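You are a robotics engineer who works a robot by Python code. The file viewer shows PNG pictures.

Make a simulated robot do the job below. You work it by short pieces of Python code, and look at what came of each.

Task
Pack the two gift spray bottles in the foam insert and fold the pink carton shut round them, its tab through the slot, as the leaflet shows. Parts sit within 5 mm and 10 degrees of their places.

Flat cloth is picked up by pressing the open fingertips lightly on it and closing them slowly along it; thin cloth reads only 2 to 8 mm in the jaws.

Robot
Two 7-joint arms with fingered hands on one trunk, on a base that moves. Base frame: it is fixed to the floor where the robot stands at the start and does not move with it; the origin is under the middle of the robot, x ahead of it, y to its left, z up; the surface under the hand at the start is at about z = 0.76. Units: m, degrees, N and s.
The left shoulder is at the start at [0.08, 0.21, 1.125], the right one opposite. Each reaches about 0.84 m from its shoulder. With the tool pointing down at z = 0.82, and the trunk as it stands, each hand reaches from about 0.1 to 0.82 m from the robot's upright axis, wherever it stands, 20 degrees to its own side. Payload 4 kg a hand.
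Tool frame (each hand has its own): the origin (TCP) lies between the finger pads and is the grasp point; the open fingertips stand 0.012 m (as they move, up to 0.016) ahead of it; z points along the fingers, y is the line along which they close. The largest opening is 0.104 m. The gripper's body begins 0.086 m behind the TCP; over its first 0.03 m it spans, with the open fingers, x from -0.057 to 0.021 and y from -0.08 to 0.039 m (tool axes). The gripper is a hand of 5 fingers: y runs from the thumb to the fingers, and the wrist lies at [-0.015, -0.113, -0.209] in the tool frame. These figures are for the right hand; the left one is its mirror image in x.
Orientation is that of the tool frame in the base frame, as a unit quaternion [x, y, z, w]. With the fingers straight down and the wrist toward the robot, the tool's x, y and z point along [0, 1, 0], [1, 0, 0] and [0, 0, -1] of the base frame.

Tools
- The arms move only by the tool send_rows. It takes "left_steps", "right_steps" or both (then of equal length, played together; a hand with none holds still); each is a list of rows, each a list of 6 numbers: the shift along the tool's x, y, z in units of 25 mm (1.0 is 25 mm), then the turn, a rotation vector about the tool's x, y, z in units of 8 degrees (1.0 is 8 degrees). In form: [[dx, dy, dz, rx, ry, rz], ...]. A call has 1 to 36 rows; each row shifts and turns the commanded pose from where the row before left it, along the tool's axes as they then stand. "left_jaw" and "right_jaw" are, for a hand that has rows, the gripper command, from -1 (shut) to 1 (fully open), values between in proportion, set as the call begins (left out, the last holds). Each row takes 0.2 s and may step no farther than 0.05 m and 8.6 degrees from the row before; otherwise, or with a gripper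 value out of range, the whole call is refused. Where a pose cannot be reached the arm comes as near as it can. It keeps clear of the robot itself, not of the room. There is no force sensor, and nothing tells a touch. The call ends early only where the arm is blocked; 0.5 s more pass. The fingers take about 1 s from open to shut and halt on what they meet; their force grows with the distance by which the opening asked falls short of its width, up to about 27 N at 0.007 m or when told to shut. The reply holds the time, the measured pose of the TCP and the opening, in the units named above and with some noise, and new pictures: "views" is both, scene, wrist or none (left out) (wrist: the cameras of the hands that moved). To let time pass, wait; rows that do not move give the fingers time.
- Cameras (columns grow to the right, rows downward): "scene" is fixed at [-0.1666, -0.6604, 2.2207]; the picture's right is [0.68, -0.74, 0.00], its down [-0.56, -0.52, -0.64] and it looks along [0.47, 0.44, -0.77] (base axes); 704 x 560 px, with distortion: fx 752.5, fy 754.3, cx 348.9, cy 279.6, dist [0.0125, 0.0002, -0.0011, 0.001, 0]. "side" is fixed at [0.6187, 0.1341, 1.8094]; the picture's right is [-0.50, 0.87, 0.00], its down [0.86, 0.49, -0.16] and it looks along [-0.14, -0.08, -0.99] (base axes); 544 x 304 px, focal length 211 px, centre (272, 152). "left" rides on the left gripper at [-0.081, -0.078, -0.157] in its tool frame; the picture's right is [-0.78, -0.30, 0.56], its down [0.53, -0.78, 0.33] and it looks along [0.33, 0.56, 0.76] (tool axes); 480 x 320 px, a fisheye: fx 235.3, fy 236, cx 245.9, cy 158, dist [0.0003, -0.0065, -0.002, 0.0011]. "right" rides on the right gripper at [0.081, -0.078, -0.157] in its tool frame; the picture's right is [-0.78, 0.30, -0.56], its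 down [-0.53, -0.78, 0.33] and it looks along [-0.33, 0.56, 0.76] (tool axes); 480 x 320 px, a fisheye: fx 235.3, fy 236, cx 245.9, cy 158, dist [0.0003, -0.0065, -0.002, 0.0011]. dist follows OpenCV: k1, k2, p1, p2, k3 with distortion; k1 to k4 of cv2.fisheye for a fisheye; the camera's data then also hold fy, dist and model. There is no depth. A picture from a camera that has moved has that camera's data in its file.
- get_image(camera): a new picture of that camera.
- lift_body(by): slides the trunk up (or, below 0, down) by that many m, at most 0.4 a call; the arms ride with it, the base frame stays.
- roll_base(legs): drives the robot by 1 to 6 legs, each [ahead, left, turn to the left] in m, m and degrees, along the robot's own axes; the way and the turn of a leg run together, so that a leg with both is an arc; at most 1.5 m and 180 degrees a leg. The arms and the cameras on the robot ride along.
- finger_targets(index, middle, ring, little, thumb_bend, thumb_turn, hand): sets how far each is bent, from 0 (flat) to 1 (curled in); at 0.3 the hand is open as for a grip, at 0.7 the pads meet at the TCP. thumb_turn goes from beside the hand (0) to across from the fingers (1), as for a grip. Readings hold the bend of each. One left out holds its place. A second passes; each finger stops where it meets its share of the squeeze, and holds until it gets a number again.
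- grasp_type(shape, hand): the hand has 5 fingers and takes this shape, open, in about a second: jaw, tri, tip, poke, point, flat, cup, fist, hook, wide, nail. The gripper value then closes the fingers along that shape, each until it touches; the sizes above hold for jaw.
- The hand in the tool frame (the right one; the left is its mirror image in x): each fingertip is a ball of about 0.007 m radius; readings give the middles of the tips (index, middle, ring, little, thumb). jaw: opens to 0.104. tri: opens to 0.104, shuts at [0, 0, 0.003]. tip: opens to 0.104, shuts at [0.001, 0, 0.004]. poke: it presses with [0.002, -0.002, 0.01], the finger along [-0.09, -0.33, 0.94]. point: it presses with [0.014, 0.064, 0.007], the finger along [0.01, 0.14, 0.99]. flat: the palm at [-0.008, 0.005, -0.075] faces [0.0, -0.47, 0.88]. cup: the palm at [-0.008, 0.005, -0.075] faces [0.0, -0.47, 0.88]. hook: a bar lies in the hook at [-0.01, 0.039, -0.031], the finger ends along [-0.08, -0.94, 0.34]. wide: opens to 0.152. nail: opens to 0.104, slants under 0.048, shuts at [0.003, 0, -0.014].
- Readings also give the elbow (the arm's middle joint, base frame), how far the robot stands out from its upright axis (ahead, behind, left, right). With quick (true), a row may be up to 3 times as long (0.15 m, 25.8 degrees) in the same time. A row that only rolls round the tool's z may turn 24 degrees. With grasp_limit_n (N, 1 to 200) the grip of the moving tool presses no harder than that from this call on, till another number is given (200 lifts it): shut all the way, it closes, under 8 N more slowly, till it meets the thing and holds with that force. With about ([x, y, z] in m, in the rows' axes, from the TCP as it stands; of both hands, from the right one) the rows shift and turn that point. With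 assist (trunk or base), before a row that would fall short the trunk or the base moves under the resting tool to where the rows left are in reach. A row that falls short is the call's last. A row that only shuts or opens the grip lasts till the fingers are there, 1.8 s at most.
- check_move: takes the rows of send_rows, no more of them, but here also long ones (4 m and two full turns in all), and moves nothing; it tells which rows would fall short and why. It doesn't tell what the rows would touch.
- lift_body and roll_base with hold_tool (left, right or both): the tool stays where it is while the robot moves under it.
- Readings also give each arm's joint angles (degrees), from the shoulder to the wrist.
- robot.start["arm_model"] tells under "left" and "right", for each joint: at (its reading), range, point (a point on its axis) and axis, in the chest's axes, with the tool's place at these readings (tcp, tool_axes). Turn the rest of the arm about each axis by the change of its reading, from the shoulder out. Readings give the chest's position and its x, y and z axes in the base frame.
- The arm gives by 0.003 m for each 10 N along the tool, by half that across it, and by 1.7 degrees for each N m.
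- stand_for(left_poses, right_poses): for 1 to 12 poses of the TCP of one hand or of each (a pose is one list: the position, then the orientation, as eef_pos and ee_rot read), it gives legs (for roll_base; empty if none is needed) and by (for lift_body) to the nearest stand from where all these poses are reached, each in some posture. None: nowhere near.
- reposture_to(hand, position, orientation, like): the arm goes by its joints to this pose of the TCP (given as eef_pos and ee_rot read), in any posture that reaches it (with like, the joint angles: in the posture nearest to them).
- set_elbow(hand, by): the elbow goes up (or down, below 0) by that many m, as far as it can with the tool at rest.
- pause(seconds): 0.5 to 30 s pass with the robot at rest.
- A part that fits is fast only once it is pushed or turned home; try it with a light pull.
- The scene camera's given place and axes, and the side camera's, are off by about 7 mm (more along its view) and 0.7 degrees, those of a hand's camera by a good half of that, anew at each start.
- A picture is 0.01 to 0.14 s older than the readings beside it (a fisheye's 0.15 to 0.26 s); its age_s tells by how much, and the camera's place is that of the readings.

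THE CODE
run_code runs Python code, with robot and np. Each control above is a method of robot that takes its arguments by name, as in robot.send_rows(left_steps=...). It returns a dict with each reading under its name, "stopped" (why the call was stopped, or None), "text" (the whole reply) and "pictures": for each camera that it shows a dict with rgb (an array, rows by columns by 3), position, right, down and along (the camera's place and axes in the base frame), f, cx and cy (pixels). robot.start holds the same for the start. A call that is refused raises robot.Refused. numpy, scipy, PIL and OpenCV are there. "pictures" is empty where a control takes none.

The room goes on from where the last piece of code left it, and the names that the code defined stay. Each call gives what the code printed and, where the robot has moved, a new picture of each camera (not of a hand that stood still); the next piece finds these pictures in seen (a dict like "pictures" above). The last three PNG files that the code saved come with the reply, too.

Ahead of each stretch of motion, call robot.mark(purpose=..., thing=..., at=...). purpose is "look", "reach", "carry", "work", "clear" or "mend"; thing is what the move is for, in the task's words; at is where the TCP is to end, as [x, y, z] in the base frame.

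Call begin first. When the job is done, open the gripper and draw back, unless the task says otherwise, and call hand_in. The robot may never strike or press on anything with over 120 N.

Request:
begin()

```text
The code runs in /workdir/runs/start0.
t: 0.0
left_eef_pos: [0.5585, 0.2303, 1.0359]
left_ee_rot: [0.707, 0.707, 0.0, -0.001]
left_finger_gap: 0.1039
left_shape: jaw
left_bend: [0.3, 0.3, 0.3, 0.3, 0.3, 0.97]
left_fingertips: [[-0.0063, 0.0584, 0.0031], [0.0109, 0.0593, 0.0043], [0.0277, 0.0594, 0.0013], [0.0428, 0.0573, -0.0192], [0.0007, -0.0589, 0.0014]]
left_joint angles: [19.6, 63.7, -18.2, 93.4, 21.9, -115.3, 10.9]
left_elbow: [0.3229, 0.3033, 0.9723]
right_eef_pos: [0.4874, -0.2386, 1.0129]
right_ee_rot: [0.707, 0.707, 0.0, 0.0]
right_finger_gap: 0.1037
right_shape: jaw
right_bend: [0.3, 0.3, 0.3, 0.3, 0.3, 0.97]
right_fingertips: [[0.0058, 0.058, 0.0038], [-0.0107, 0.0586, 0.0039], [-0.0277, 0.0594, -0.0002], [-0.0434, 0.0573, -0.0194], [-0.0004, -0.0599, 0.0025]]
right_joint angles: [39.4, 62.2, -36.3, 110.4, 41.4, -115.5, 26.3]
right_elbow: [0.2735, -0.3829, 0.9689]
trunk travel left (down, up): [-0.5, 0.34]
robot x, y, heading: [0.0024, 0.0008, -0.4]
stands out: [0.634, 0.27, 0.364, 0.456]
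chest position: [0.0027, -0.0009, 1.1244]
chest axes: [[1.0, 0.0, -0.0029], [0.0, 1.0, 0.0002], [0.0029, -0.0002, 1.0]]
at 0 s; pictures: scene, right, left, side
```

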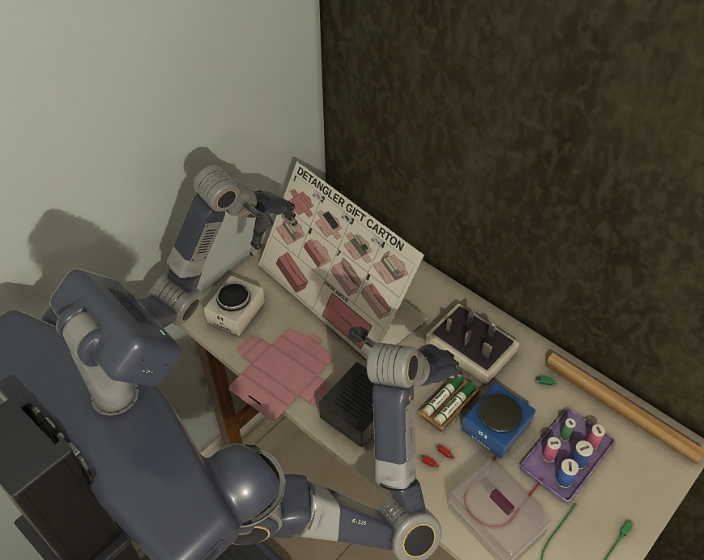

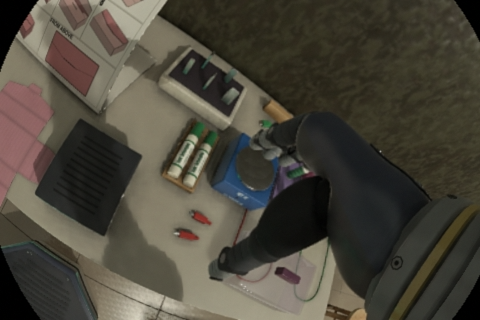

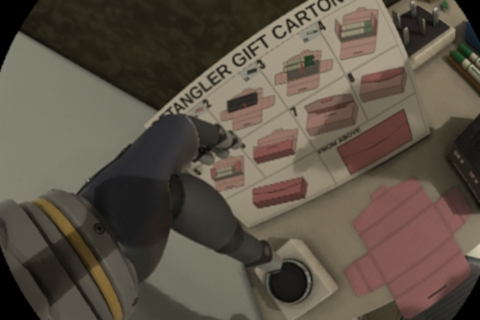

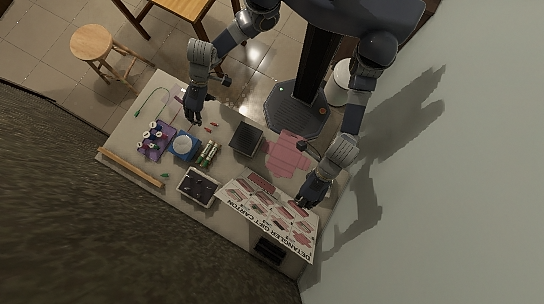

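```python
from PIL import Image
import cv2, os
print(robot.start.keys())
P=robot.start['pictures']
for k,v in P.items():
    print(k,{a:(b if a!='rgb' else b.shape) for a,b in v.items()})
def crop(pic,box,s,name):
    a=pic['rgb'] if isinstance(pic,dict) else pic
    x0,y0,x1,y1=box
    im=Image.fromarray(np.ascontiguousarray(a[y0:y1,x0:x1])).resize((int((x1-x0)*s),int((y1-y0)*s)),Image.LANCZOS)
    im.save(name)
crop(P['scene'],(250,150,440,370),5,'a.png')
crop(P['left'],(150,0,480,320),3.5,'b.png')
crop(P['scene'],(210,300,500,480),4.5,'c.png')
print(robot.start['arm_model'])
print(os.getcwd())
```

```text
dict_keys(['stopped', 'text', 't', 'left_eef_pos', 'left_ee_rot', 'left_finger_gap', 'left_shape', 'left_bend', 'left_fingertips', 'left_joint angles', 'left_elbow', 'right_eef_pos', 'right_ee_rot', 'right_finger_gap', 'right_shape', 'right_bend', 'right_fingertips', 'right_joint angles', 'right_elbow', 'trunk travel left (down, up)', 'robot x, y, heading', 'stands out', 'chest position', 'chest axes', 'pictures', 'arm_model'])
scene {'position': array([-0.1666, -0.6604,  2.2207]), 'right': array([ 0.6765, -0.7364,  0.    ]), 'down': array([-0.5635, -0.5176, -0.6438]), 'along': array([ 0.4742,  0.4356, -0.7652]), 'f': 752.5, 'cx': 348.9, 'cy': 279.6, 'fy': 754.3, 'dist': array([ 0.0125,  0.0002, -0.0011,  0.001 ,  0.    ]), 'model': 'radial', 'age_s': 0.042, 'rgb': (560, 704, 3)}
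right {'position': array([ 0.4094, -0.1565,  1.1696]), 'right': array([ 0.2968, -0.7762,  0.5562]), 'down': array([-0.7774, -0.5347, -0.3315]), 'along': array([ 0.5546, -0.334 , -0.7621]), 'f': 235.3, 'cx': 245.9, 'cy': 158.0, 'fy': 236.0, 'dist': array([ 0.0003, -0.0065, -0.002 ,  0.0011]), 'model': 'fisheye', 'age_s': 0.184, 'rgb': (320, 480, 3)}
left {'position': array([0.4797, 0.1497, 1.1915]), 'right': array([-0.2966, -0.7764, -0.5562]), 'down': array([-0.7769,  0.5348, -0.3323]), 'along': array([ 0.5555,  0.3336, -0.7617]), 'f': 235.3, 'cx': 245.9, 'cy': 158.0, 'fy': 236.0, 'dist': array([ 0.0003, -0.0065, -0.002 ,  0.0011]), 'model': 'fisheye', 'age_s': 0.202, 'rgb': (320, 480, 3)}
side {'position': array([0.6187, 0.1341, 1.8094]), 'right': array([-0.4956,  0.8686,  0.    ]), 'down': array([ 0.8575,  0.4892, -0.1593]), 'along': array([-0.1384, -0.079 , -0.9872]), 'f': 210.7, 'cx': 272.0, 'cy': 152.0, 'age_s': 0.05, 'rgb': (304, 544, 3)}
{'left': {'at': [19.6, 63.67, -18.19, 93.4, 21.92, -115.3, 10.9], 'range': [[-107.0, 107.0], [-66.0, 124.0], [-147.0, 147.0], [2.0, 147.0], [-164.0, 164.0], [-115.0, 115.0], [-172.0, 172.0]], 'point': [[0.0765, 0.2102, 0.0703], [0.0767, 0.2102, 0.0003], [0.1528, 0.2373, -0.0394], [0.3204, 0.3034, -0.1491], [0.346, 0.2813, -0.0571], [0.4374, 0.2465, 0.122], [0.4798, 0.2465, 0.0663]], 'axis': [[-0.0029, 0.0002, 1.0], [0.3355, -0.9421, 0.0011], [-0.8456, -0.3006, 0.4411], [0.189, -0.9415, -0.2791], [-0.4481, 0.1702, -0.8776], [-0.1508, -0.982, -0.1135], [-0.6052, 0.001, 0.7961]], 'slides': [False, False, False, False, False, False, False], 'tcp': [0.5517, 0.2313, -0.0867], 'tool_axes': [[0.0003, 1.0, -0.001], [1.0, -0.0003, 0.0043], [0.0043, -0.001, -1.0]]}, 'right': {'at': [39.41, 62.21, -36.26, 110.37, 41.43, -115.45, 26.33], 'range':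 [[-107.0, 107.0], [-66.0, 124.0], [-147.0, 147.0], [2.0, 147.0], [-164.0, 164.0], [-115.0, 115.0], [-172.0, 172.0]], 'point': [[0.0765, -0.2098, 0.0704], [0.0767, -0.2098, 0.0004], [0.1384, -0.2603, -0.0414], [0.2689, -0.3827, -0.1532], [0.2883, -0.3352, -0.0696], [0.3666, -0.2536, 0.1002], [0.409, -0.2536, 0.0445]], 'axis': [[0.0029, -0.0002, -1.0], [-0.6348, -0.7727, -0.0017], [0.6849, -0.5617, -0.4641], [-0.3004, -0.798, 0.5225], [0.3838, 0.4004, 0.8321], [0.3526, -0.8964, 0.2687], [0.6057, -0.0003, -0.7957]], 'slides': [False, False, False, False, False, False, False], 'tcp': [0.4811, -0.2386, -0.1085], 'tool_axes': [[0.0004, 1.0, 0.0], [1.0, -0.0004, 0.0048], [0.0048, 0.0, -1.0]]}}
/workdir/runs/start0
at 0 s; pictures: a.png, b.png, c.png
```

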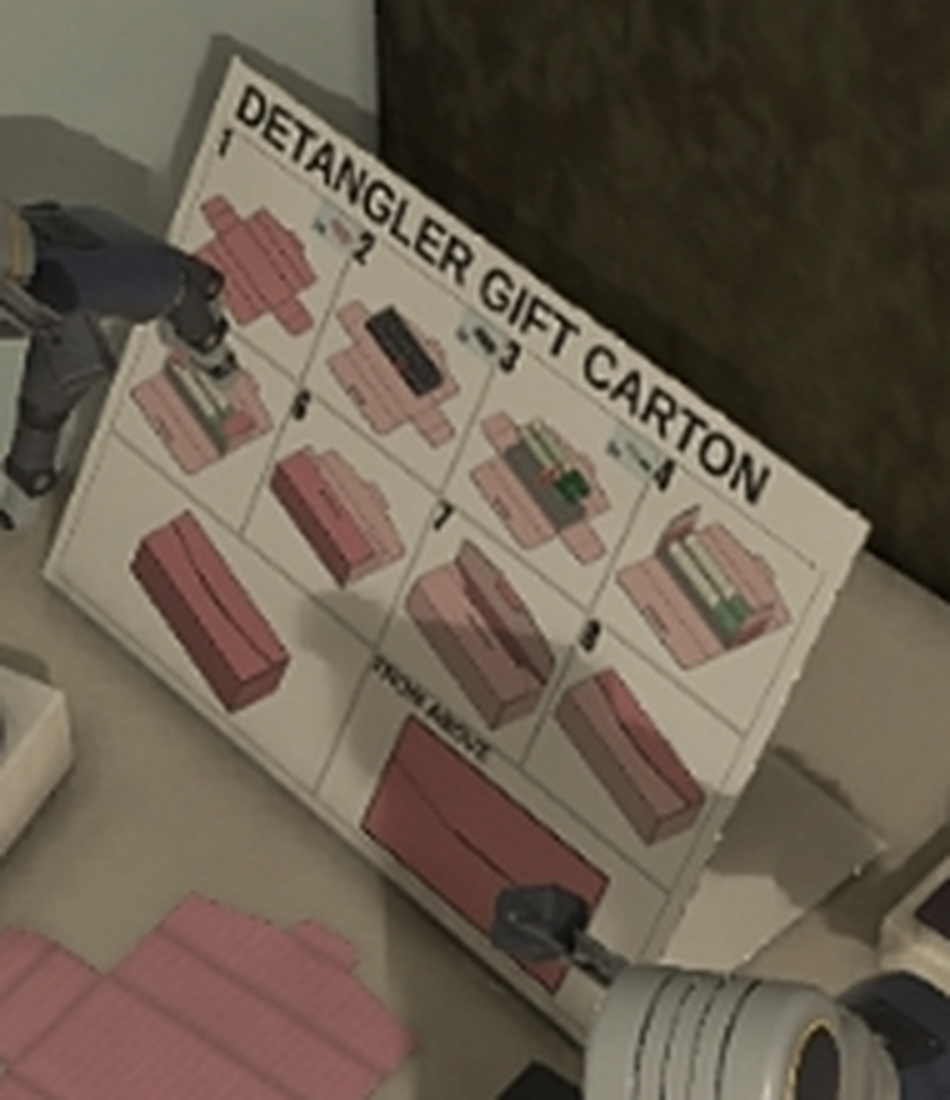

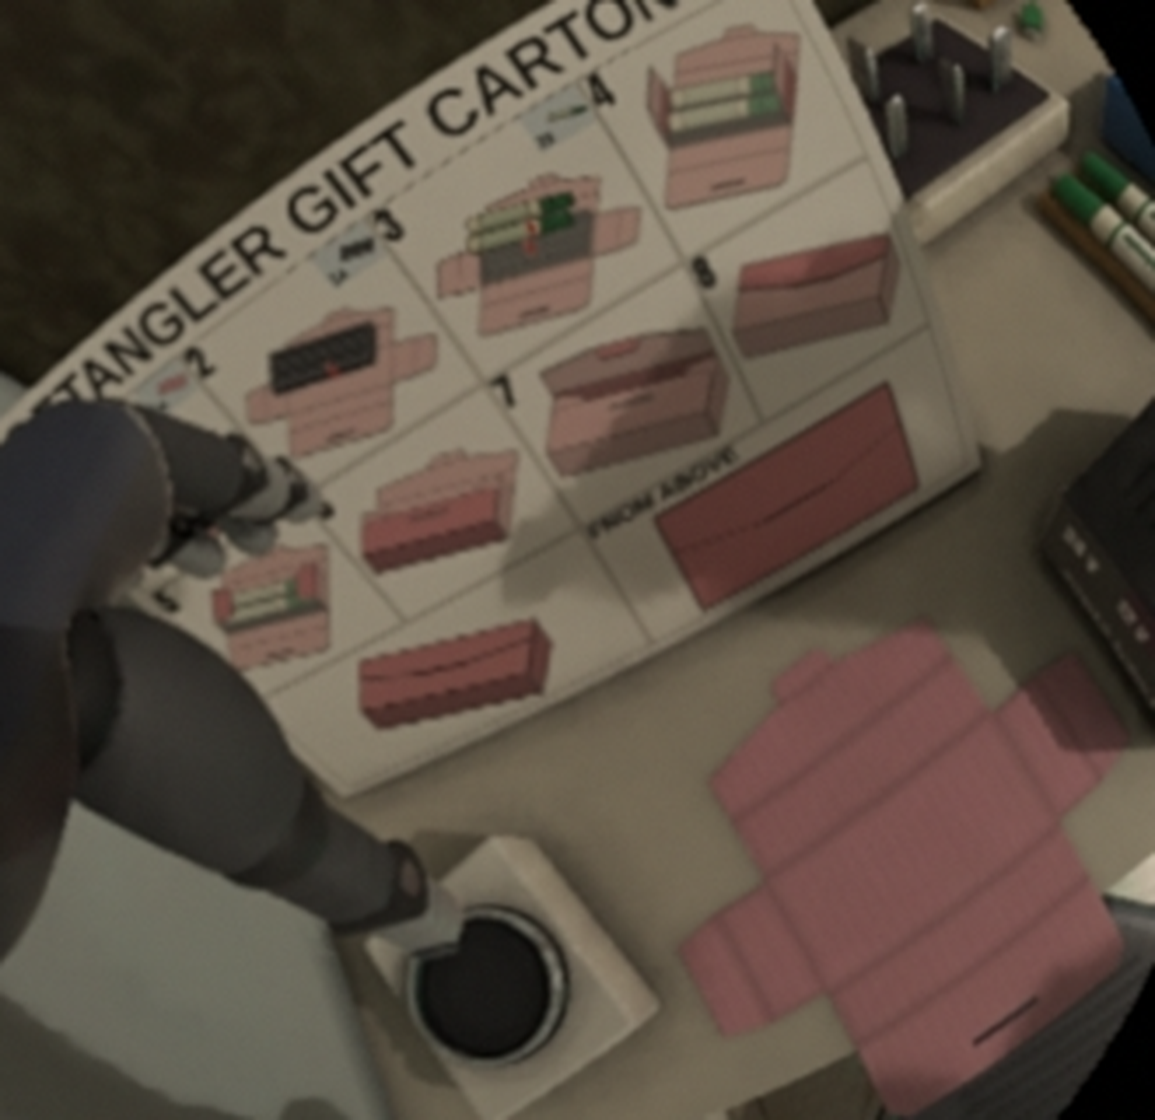

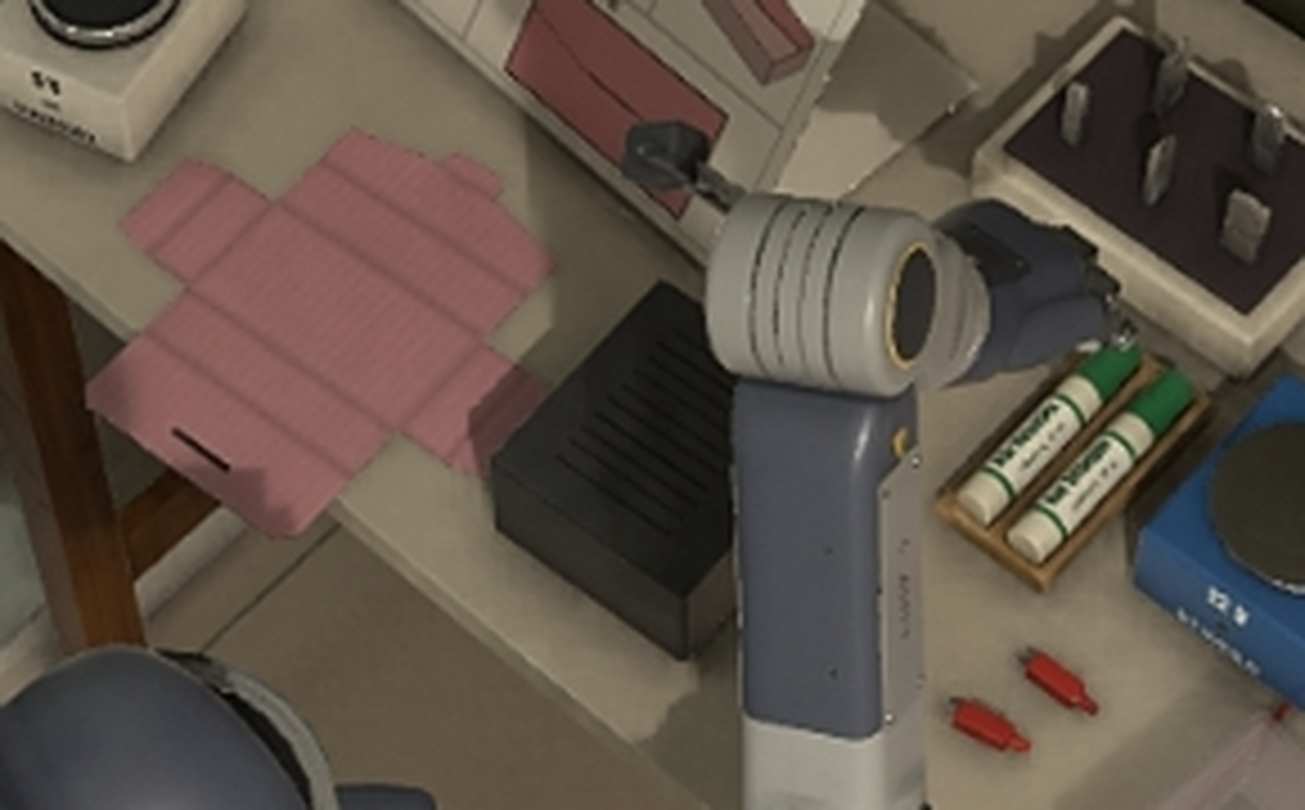

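```python
crop(P['side'],(170,110,370,290),6,'a.png')
crop(P['right'],(0,0,320,260),4,'b.png')
crop(P['side'],(60,0,460,304),3,'c.png')
```

```text
at 0 s; pictures: a.png, b.png, c.png
```

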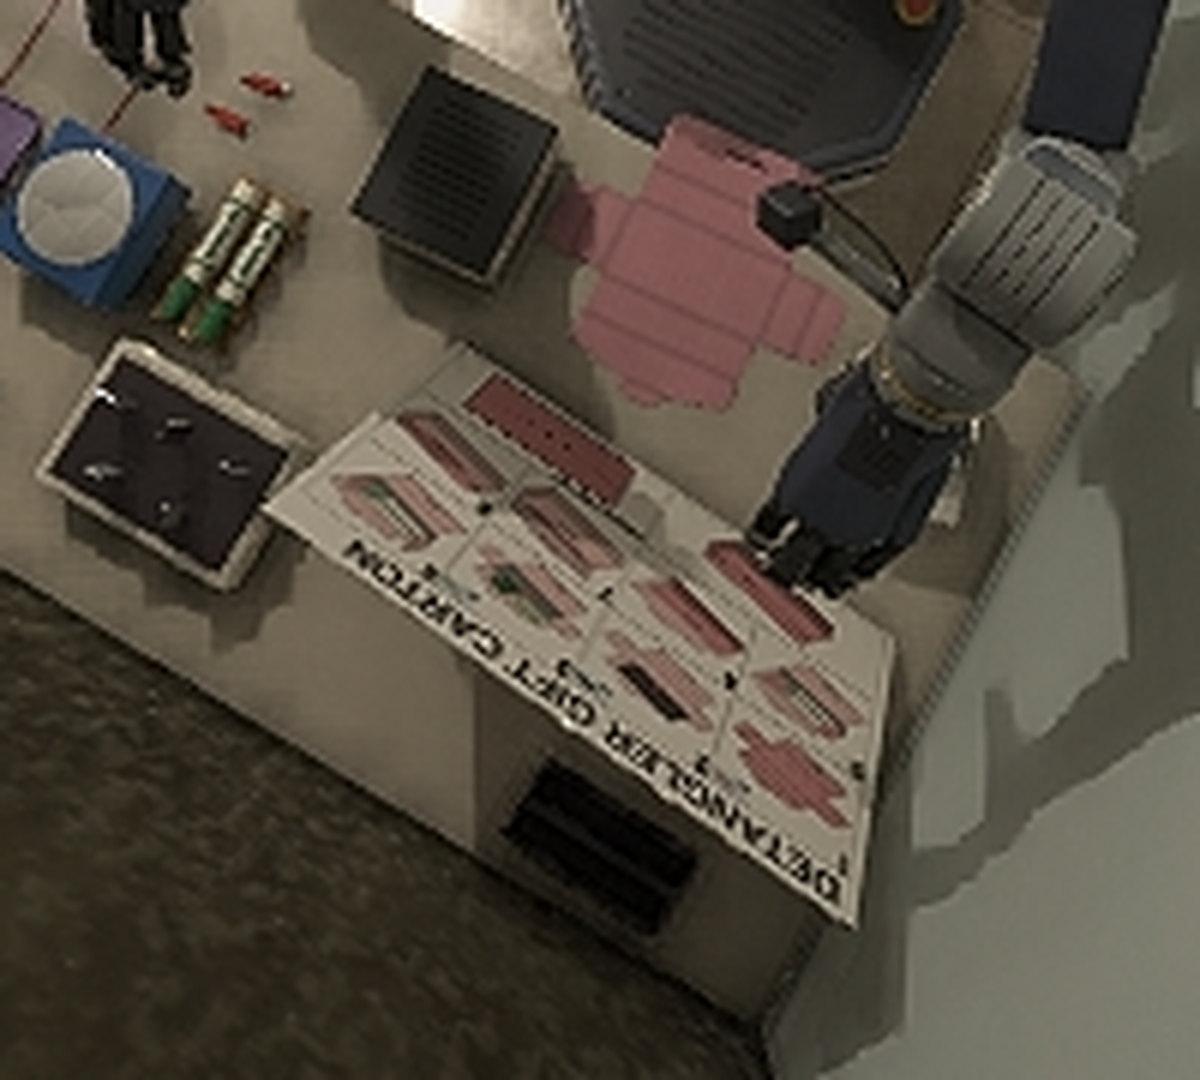

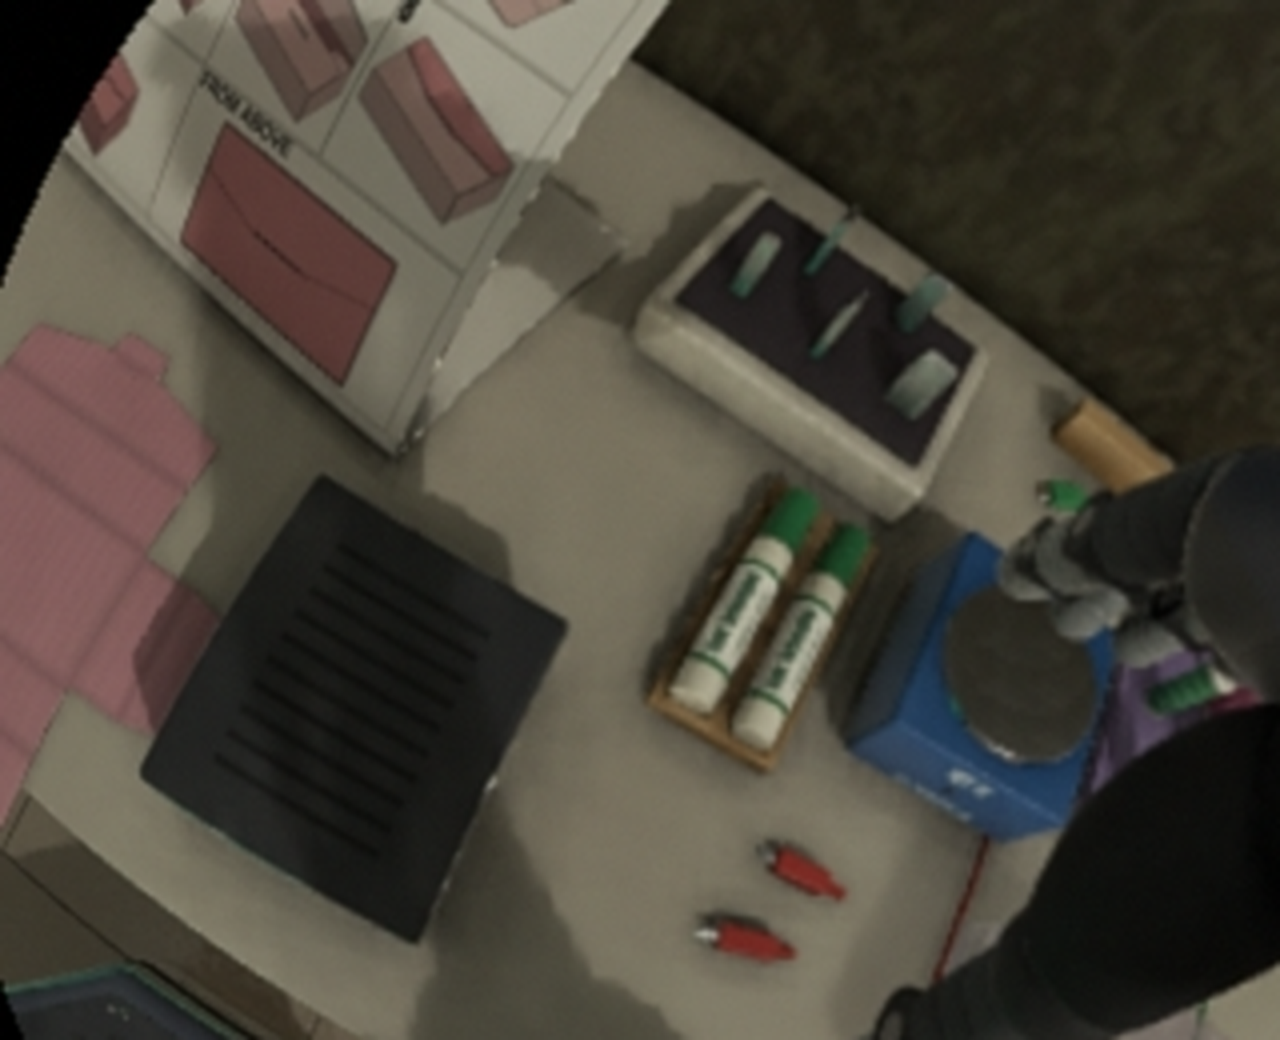

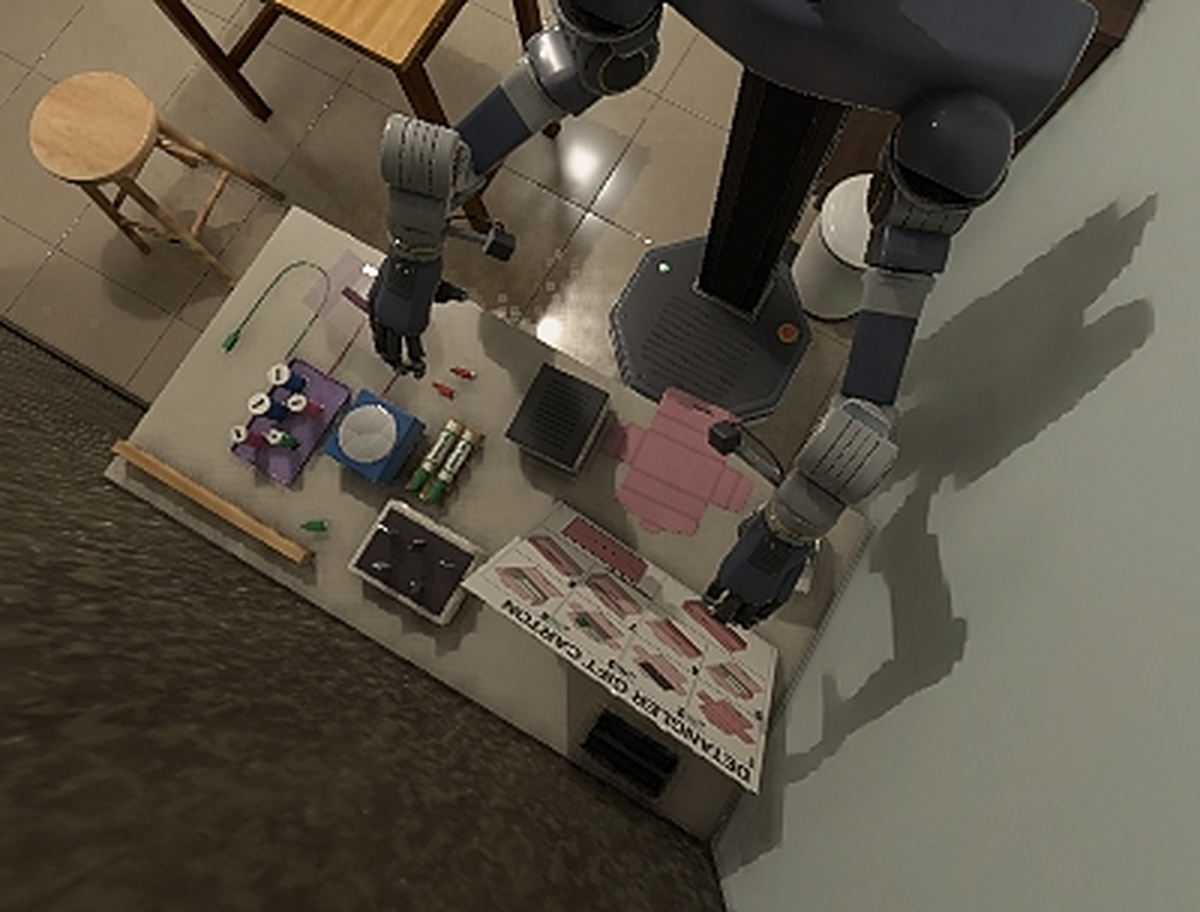

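```python
from scipy.spatial.transform import Rotation as R
from PIL import ImageDraw
def camR(c): 
    M=np.array([c['right'],c['down'],c['along']],float)
    return M
def proj(c,X):
    X=np.asarray(X,float); sh=X.shape[:-1]
    p=(X.reshape(-1,3)-np.asarray(c['position']))@camR(c).T
    f=c['f']; fy=c.get('fy',f); m=c.get('model',None)
    if m=='fisheye':
        r=np.hypot(p[:,0],p[:,1])+1e-12; th=np.arctan2(r,p[:,2]); k=c['dist']
        td=th*(1+k[0]*th**2+k[1]*th**4+k[2]*th**6+k[3]*th**8)
        x=p[:,0]/r*td; y=p[:,1]/r*td
    else:
        x=p[:,0]/p[:,2]; y=p[:,1]/p[:,2]
        if m=='radial':
            k1,k2,p1,p2,k3=c['dist']; r2=x*x+y*y; g=1+k1*r2+k2*r2*r2+k3*r2**3
            x,y=x*g+2*p1*x*y+p2*(r2+2*x*x), y*g+p1*(r2+2*y*y)+2*p2*x*y
    return np.stack([f*x+c['cx'],fy*y+c['cy']],-1).reshape(sh+(2,))
def ray(c,uv):
    u,v=uv; f=c['f']; fy=c.get('fy',f); m=c.get('model',None)
    x=(u-c['cx'])/f; y=(v-c['cy'])/fy
    if m=='fisheye':
        td=np.hypot(x,y)+1e-12; th=td; k=c['dist']
        for _ in range(20): th=td/(1+k[0]*th**2+k[1]*th**4+k[2]*th**6+k[3]*th**8)
        d=np.array([np.sin(th)*x/td,np.sin(th)*y/td,np.cos(th)])
    else:
        if m=='radial':
            k1,k2,p1,p2,k3=c['dist']; x0,y0=x,y
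            for _ in range(20):
                r2=x*x+y*y; g=1+k1*r2+k2*r2*r2+k3*r2**3
                x,y=(x0-2*p1*x*y-p2*(r2+2*x*x))/g,(y0-p1*(r2+2*y*y)-2*p2*x*y)/g
        d=np.array([x,y,1.])
    d=d@camR(c); return d/np.linalg.norm(d)
def onz(c,uv,z):
    d=ray(c,uv); o=np.asarray(c['position']); return o+d*(z-o[2])/d[2]
def tri(*obs):
    A=np.zeros((3,3)); b=np.zeros(3); L=[]
    for c,uv in obs:
        d=ray(c,uv); o=np.asarray(c['position']); M=np.eye(3)-np.outer(d,d); A+=M; b+=M@o; L.append((M,o))
    X=np.linalg.solve(A,b); return X,[round(float(np.linalg.norm(M@(X-o))),4) for M,o in L]
def ortho(c,xr,yr,z,res=0.001,grid=0.05,gain=1.0,gamma=1.0):
    xs=np.arange(xr[1],xr[0],-res); ys=np.arange(yr[1],yr[0],-res)
    X,Y=np.meshgrid(xs,ys,indexing='ij'); uv=proj(c,np.stack([X,Y,np.full_like(X,z)],-1)).astype(np.float32)
    im=cv2.remap(np.asarray(c['rgb'],np.float32),uv[...,0],uv[...,1],cv2.INTER_CUBIC)
    im=(np.clip(im*gain/255,0,1)**gamma*255).astype(np.uint8)
    I=Image.fromarray(im); D=ImageDraw.Draw(I)
    if grid:
        for x in np.arange(np.ceil(xr[0]/grid)*grid,xr[1],grid):
            r=(xr[1]-x)/res; D.text((2,r-5),'%.2f'%x,fill=(255,255,0))
            for y in np.arange(np.ceil(yr[0]/grid)*grid,yr[1],grid):
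                q=(yr[1]-y)/res; D.line([q-3,r,q+3,r],fill=(0,255,255)); D.line([q,r-3,q,r+3],fill=(0,255,255))
        for y in np.arange(np.ceil(yr[0]/grid)*grid,yr[1],grid):
            D.text(((yr[1]-y)/res-10,2),'%.2f'%y,fill=(255,255,0))
    return I
def avg(cam,n=6):
    ps=[robot.get_image(camera=cam)['pictures'][cam] for _ in range(n)]
    c=dict(ps[0]); c['rgb']=np.mean([p['rgb'].astype(np.float32) for p in ps],0).round().astype(np.uint8)
    c['rgbf']=np.mean([p['rgb'].astype(np.float32) for p in ps],0)
    for k in ['position','right','down','along']: c[k]=np.mean([p[k] for p in ps],0)
    return c
S0={k:avg(k,8) for k in ['scene','side','left','right']}
ortho(S0['side'],(0.2,1.05),(-0.6,0.65),0.76,gamma=0.7).save('a.png')
ortho(S0['scene'],(0.2,1.05),(-0.6,0.65),0.76,gamma=0.7).save('b.png')
ortho(S0['left'],(0.2,0.7),(-0.1,0.55),0.76,res=0.0006,gamma=0.7).save('c.png')
```

```text
at 0 s; pictures: a.png, b.png, c.png
```

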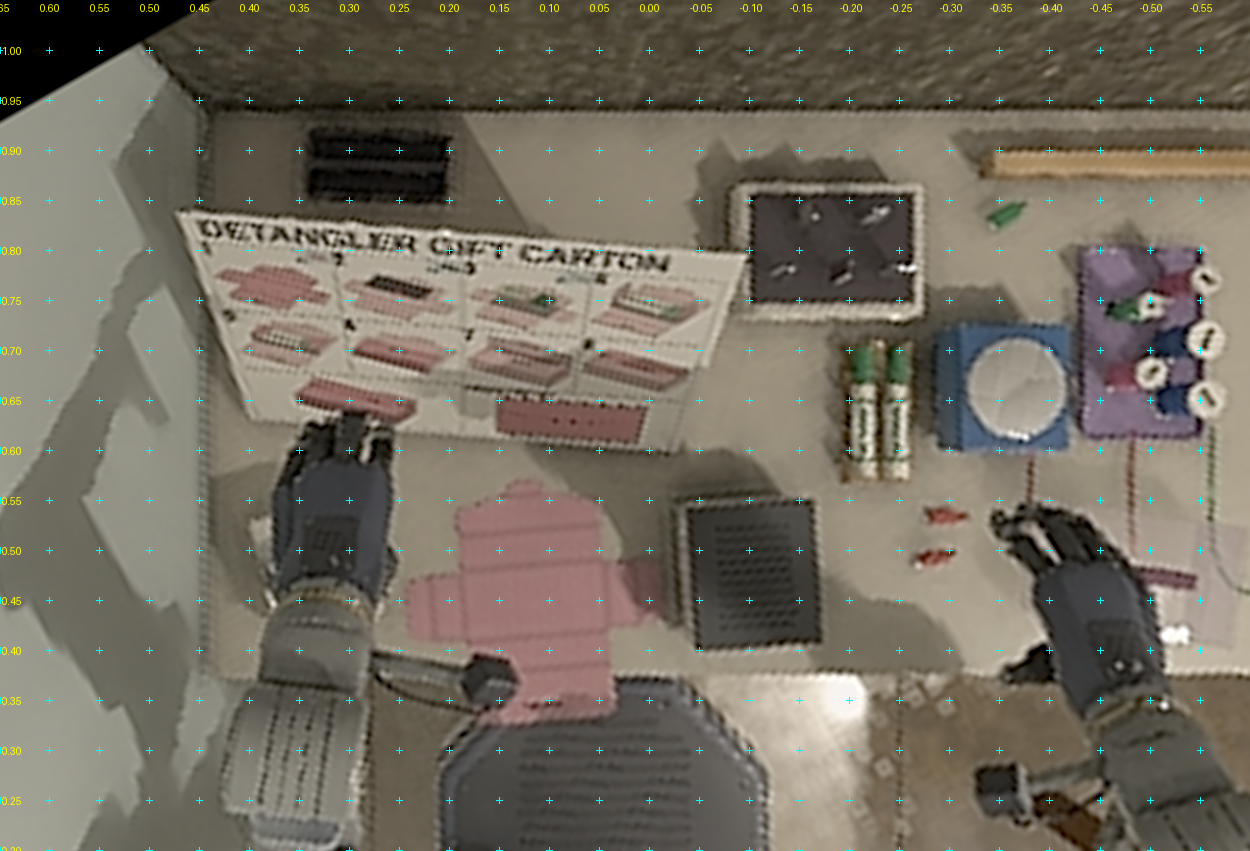

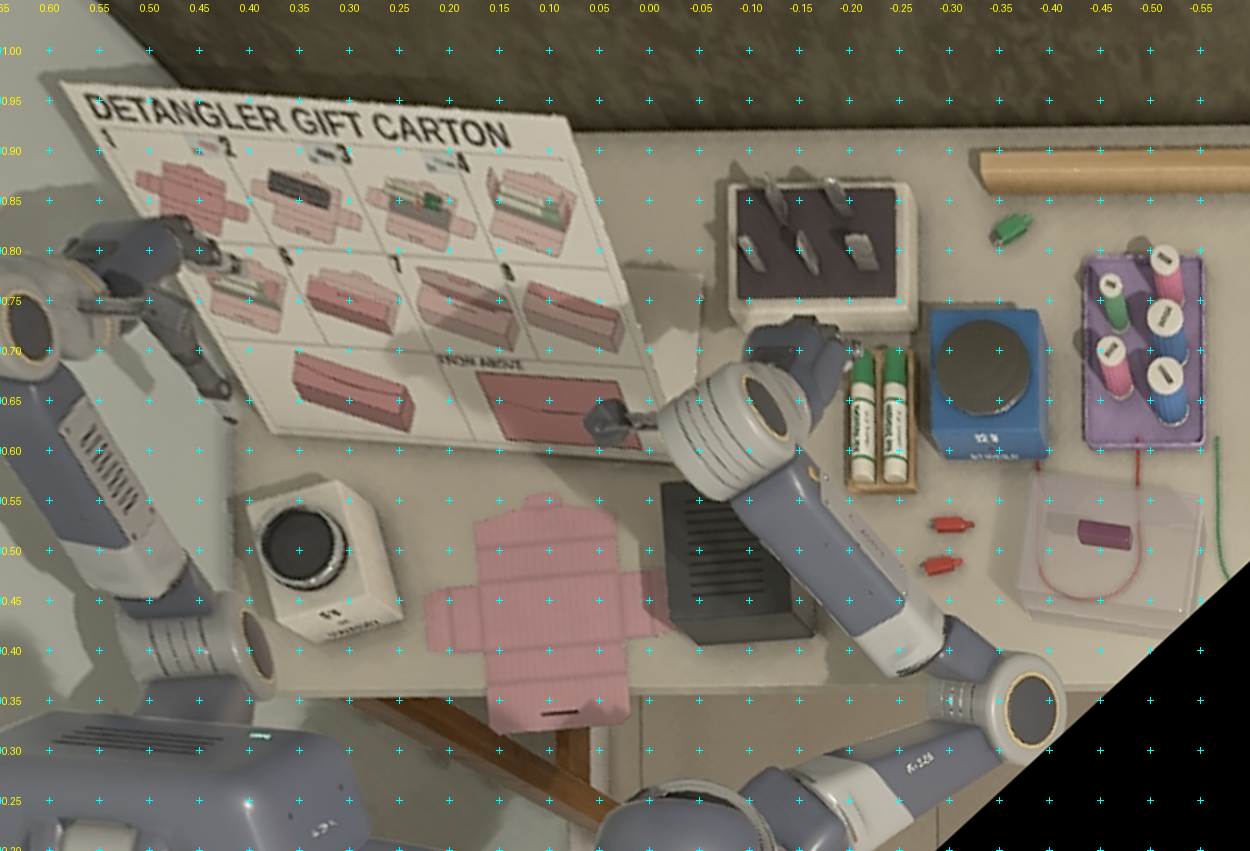

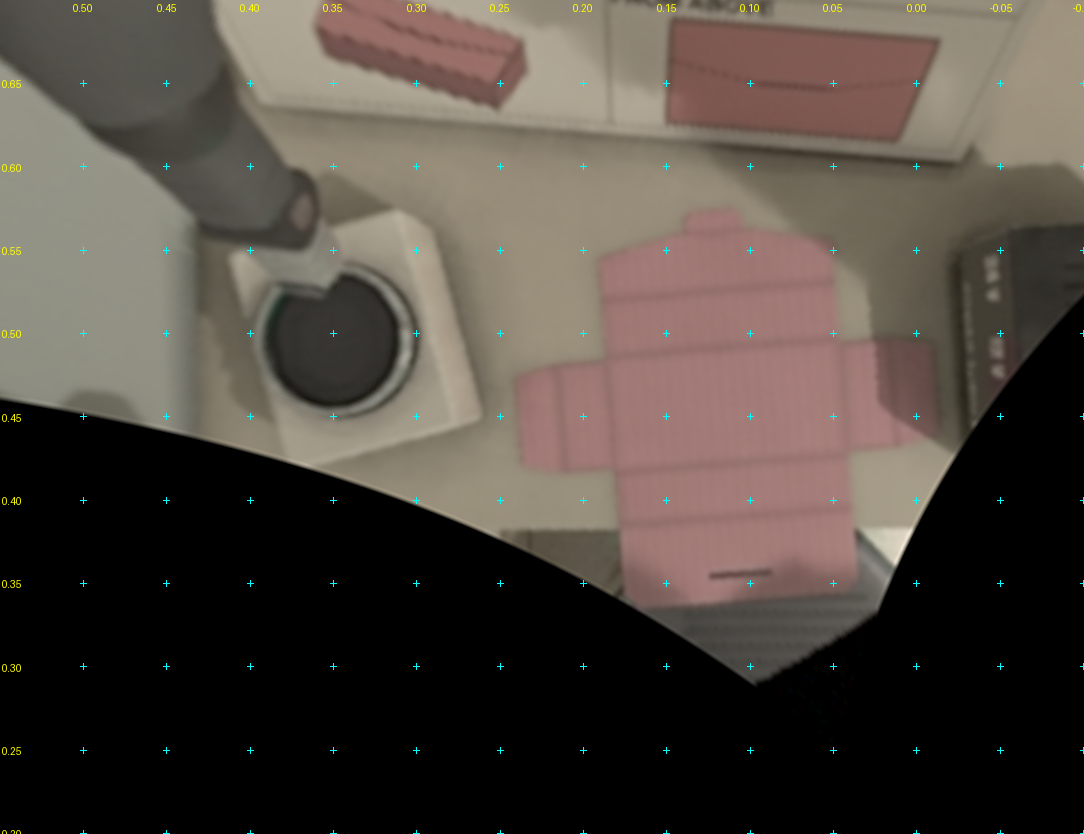

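```python
def zoom(c,box,s,name,gamma=1.0,gain=1.0,step=10,pts=None):
    a=c['rgbf'] if 'rgbf' in c else c['rgb'].astype(np.float32)
    x0,y0,x1,y1=box
    W=int((x1-x0)*s);H=int((y1-y0)*s)
    u=x0+(np.arange(W))/s; v=y0+(np.arange(H))/s
    U,V=np.meshgrid(u,v)
    im=cv2.remap(a,U.astype(np.float32),V.astype(np.float32),cv2.INTER_CUBIC)
    I=Image.fromarray((np.clip(im*gain/255,0,1)**gamma*255).astype(np.uint8)); D=ImageDraw.Draw(I)
    if step:
        for x in range(int(np.ceil(x0/step)*step),int(x1),step):
            D.line([(x-x0)*s,0,(x-x0)*s,6],fill=(255,255,0)); D.text(((x-x0)*s+2,6),str(x),fill=(255,255,0))
        for y in range(int(np.ceil(y0/step)*step),int(y1),step):
            D.line([0,(y-y0)*s,6,(y-y0)*s],fill=(255,255,0)); D.text((8,(y-y0)*s-5),str(y),fill=(255,255,0))
    if pts is not None:
        for p in pts:
            q=((p[0]-x0)*s,(p[1]-y0)*s); D.ellipse([q[0]-2,q[1]-2,q[0]+2,q[1]+2],outline=(0,255,255))
    if name: I.save(name)
    return I
# leaflet corners: scene, side
TL=tri((S0['scene'],(297,161)),(S0['side'],(312.3,264))); TR=tri((S0['scene'],(424,254.5)),(S0['side'],(213.5,194.5)))
BL=tri((S0['scene'],(258.5,265)),(S0['side'],(318.5,215.5)))
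print(TL,TR,BL)
def planeview(c,O,ex,ey,W,H,res):
    a=np.arange(0,W,res); b=np.arange(0,H,res); A,B=np.meshgrid(a,b)
    X=O+A[...,None]*ex+B[...,None]*ey; uv=proj(c,X).astype(np.float32)
    im=cv2.remap(c['rgbf'],uv[...,0],uv[...,1],cv2.INTER_CUBIC)
    return Image.fromarray((np.clip(im*1.4/255,0,1)*255).astype(np.uint8))
ex=TR[0]-TL[0]; W=np.linalg.norm(ex); ex/=W; ey=BL[0]-TL[0]; H=np.linalg.norm(ey); ey/=H; print(W,H,ex,ey)
planeview(S0['scene'],TL[0]-0.02*ex-0.02*ey,ex,ey,W+0.04,H+0.04,0.00033).save('a.png')
planeview(S0['left'],TL[0]-0.02*ex-0.02*ey,ex,ey,W+0.04,H+0.04,0.00033).save('b.png')
zoom(S0['left'],(215,0,420,130),7,'c.png',gain=1.5)
```

```text
(array([0.79206757, 0.39881927, 0.98469734]), [0.0032, 0.0032]) (array([ 0.75339476, -0.03992673,  1.00224858]), [0.0021, 0.0021]) (array([0.63244832, 0.40288427, 0.7270576 ]), [0.004, 0.004])
0.4407966486800661 0.30310570035382217 [-0.0877339  -0.99534786  0.0398171 ] [-0.52661251  0.01341118 -0.84999965]
at 0 s; pictures: a.png, b.png, c.png
```

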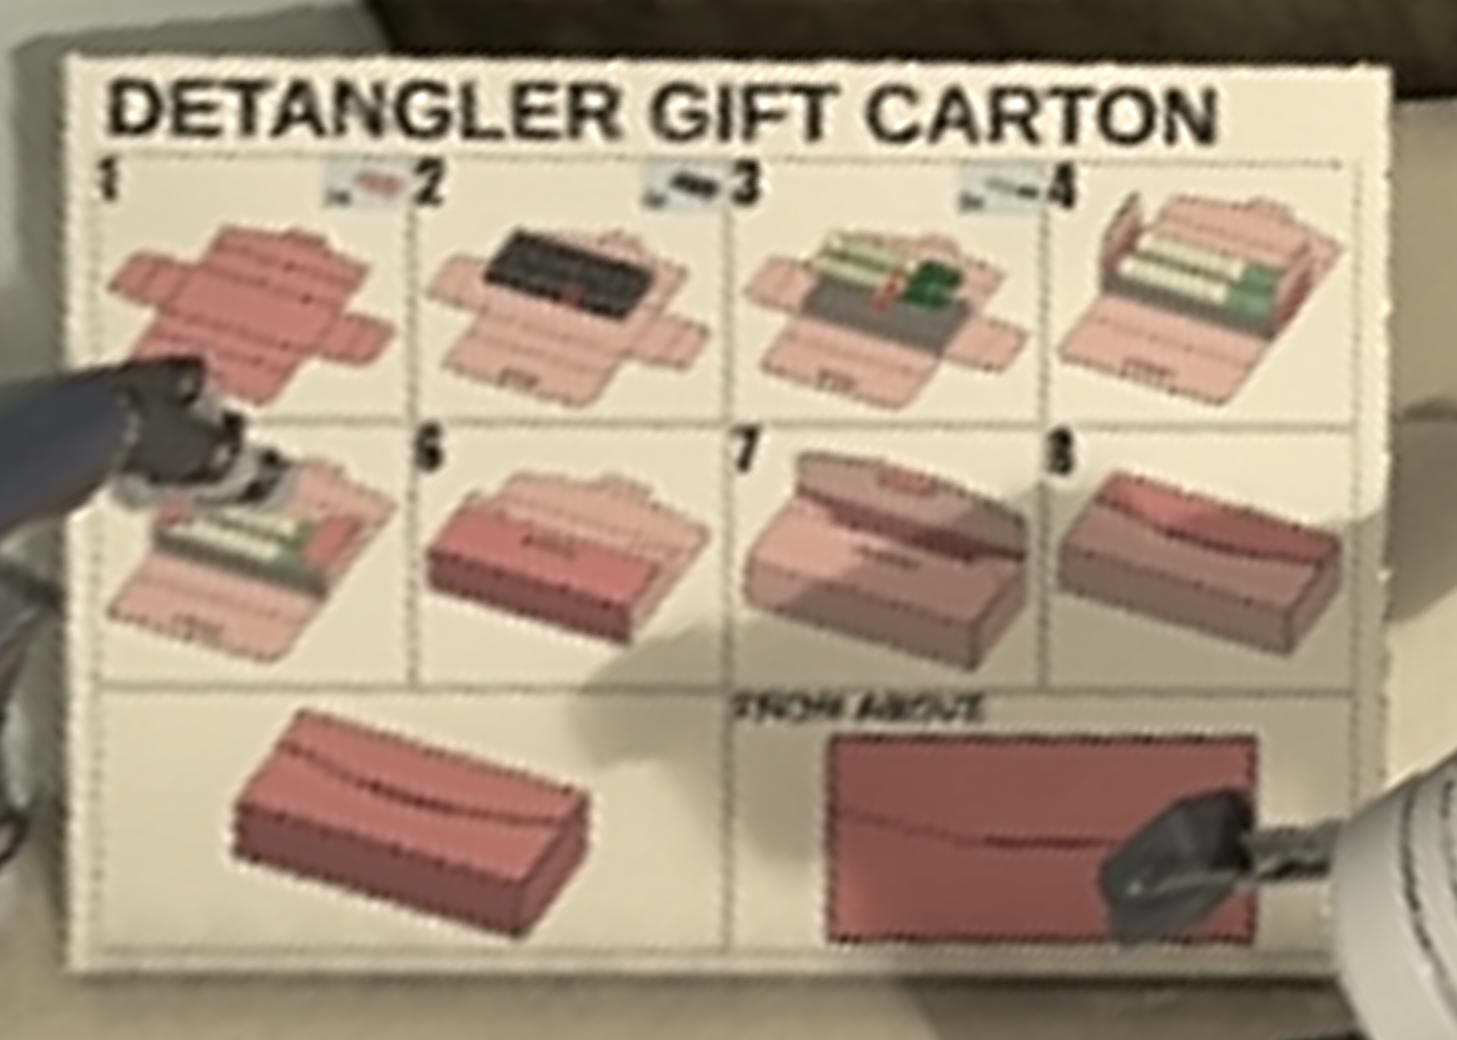

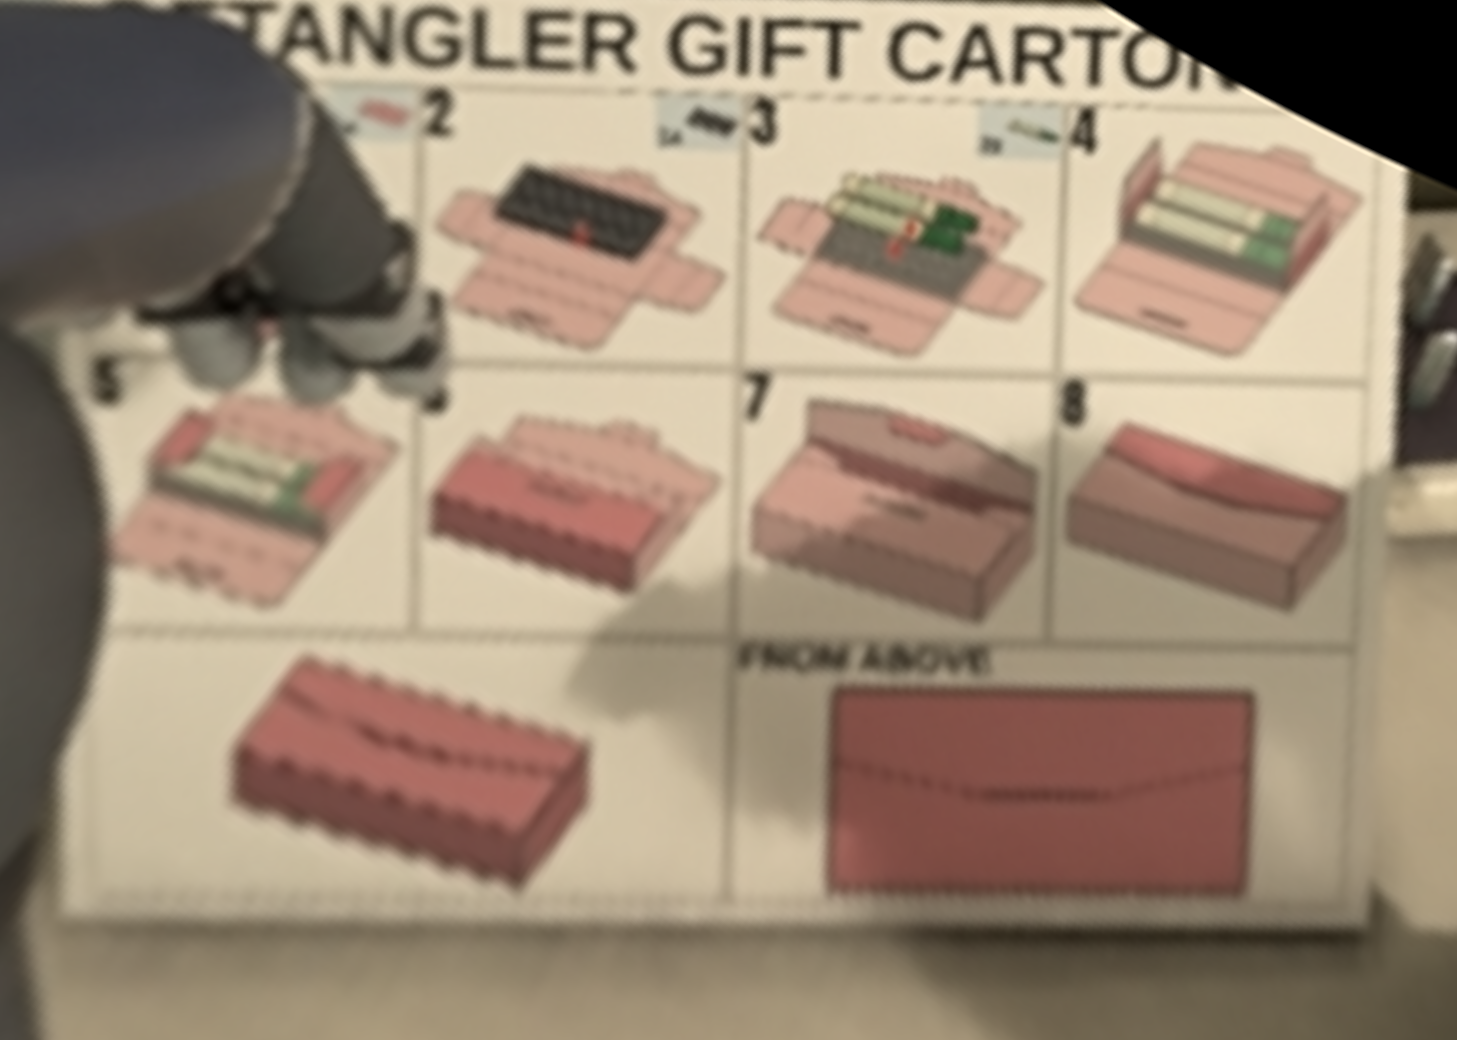

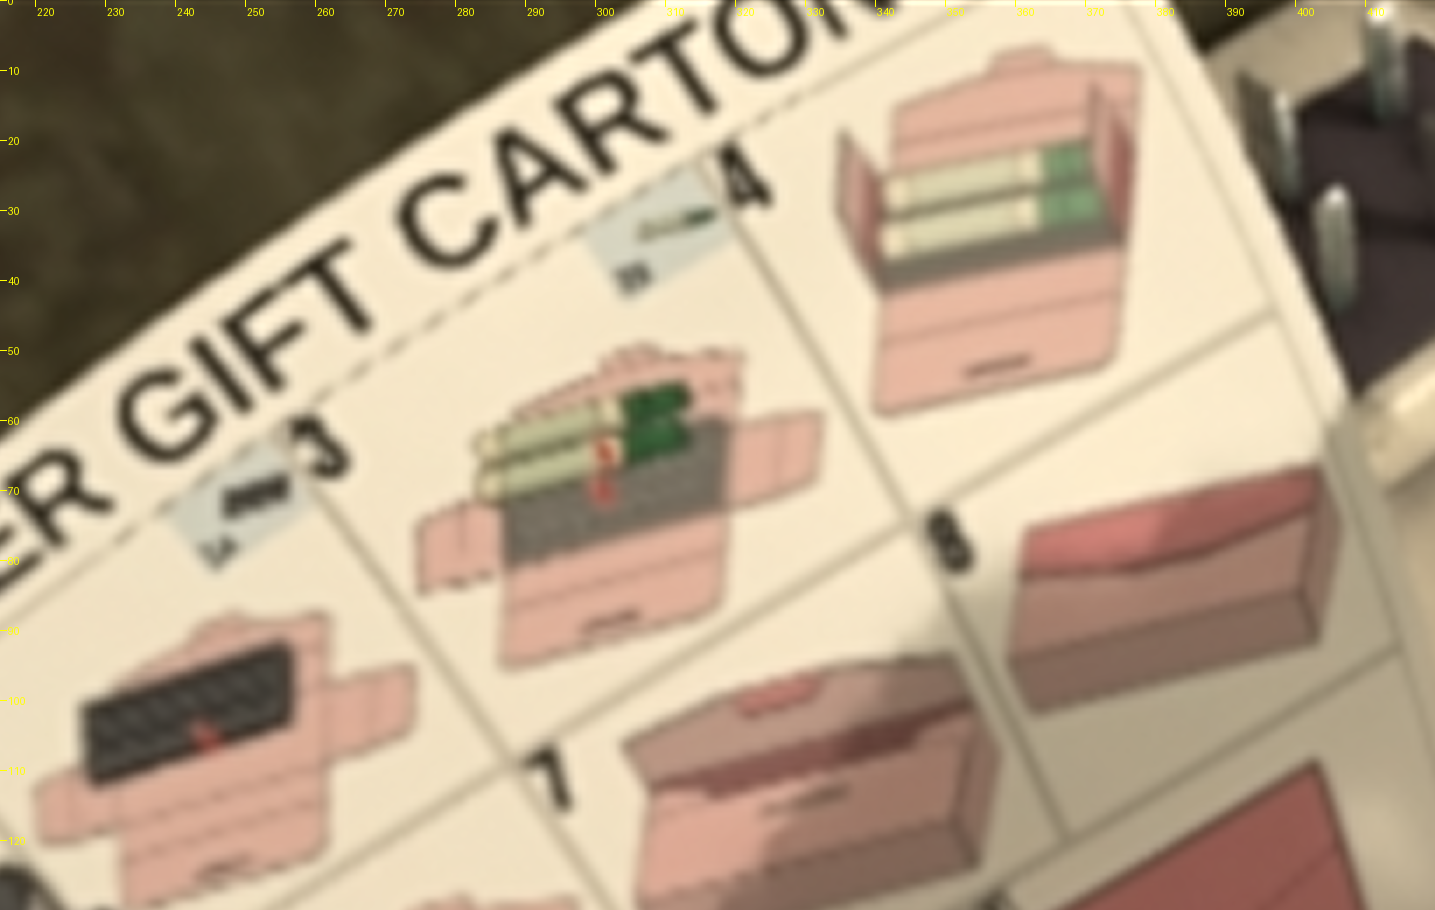

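```python
zoom(S0['scene'],(220,315,400,455),8,'a.png',gain=1.2)
zoom(S0['left'],(330,165,480,320),7,'b.png',gain=1.4)
zoom(S0['side'],(220,110,325,190),13,'c.png',gain=1.3,step=5)
```

```text
at 0 s; pictures: a.png, b.png, c.png
```

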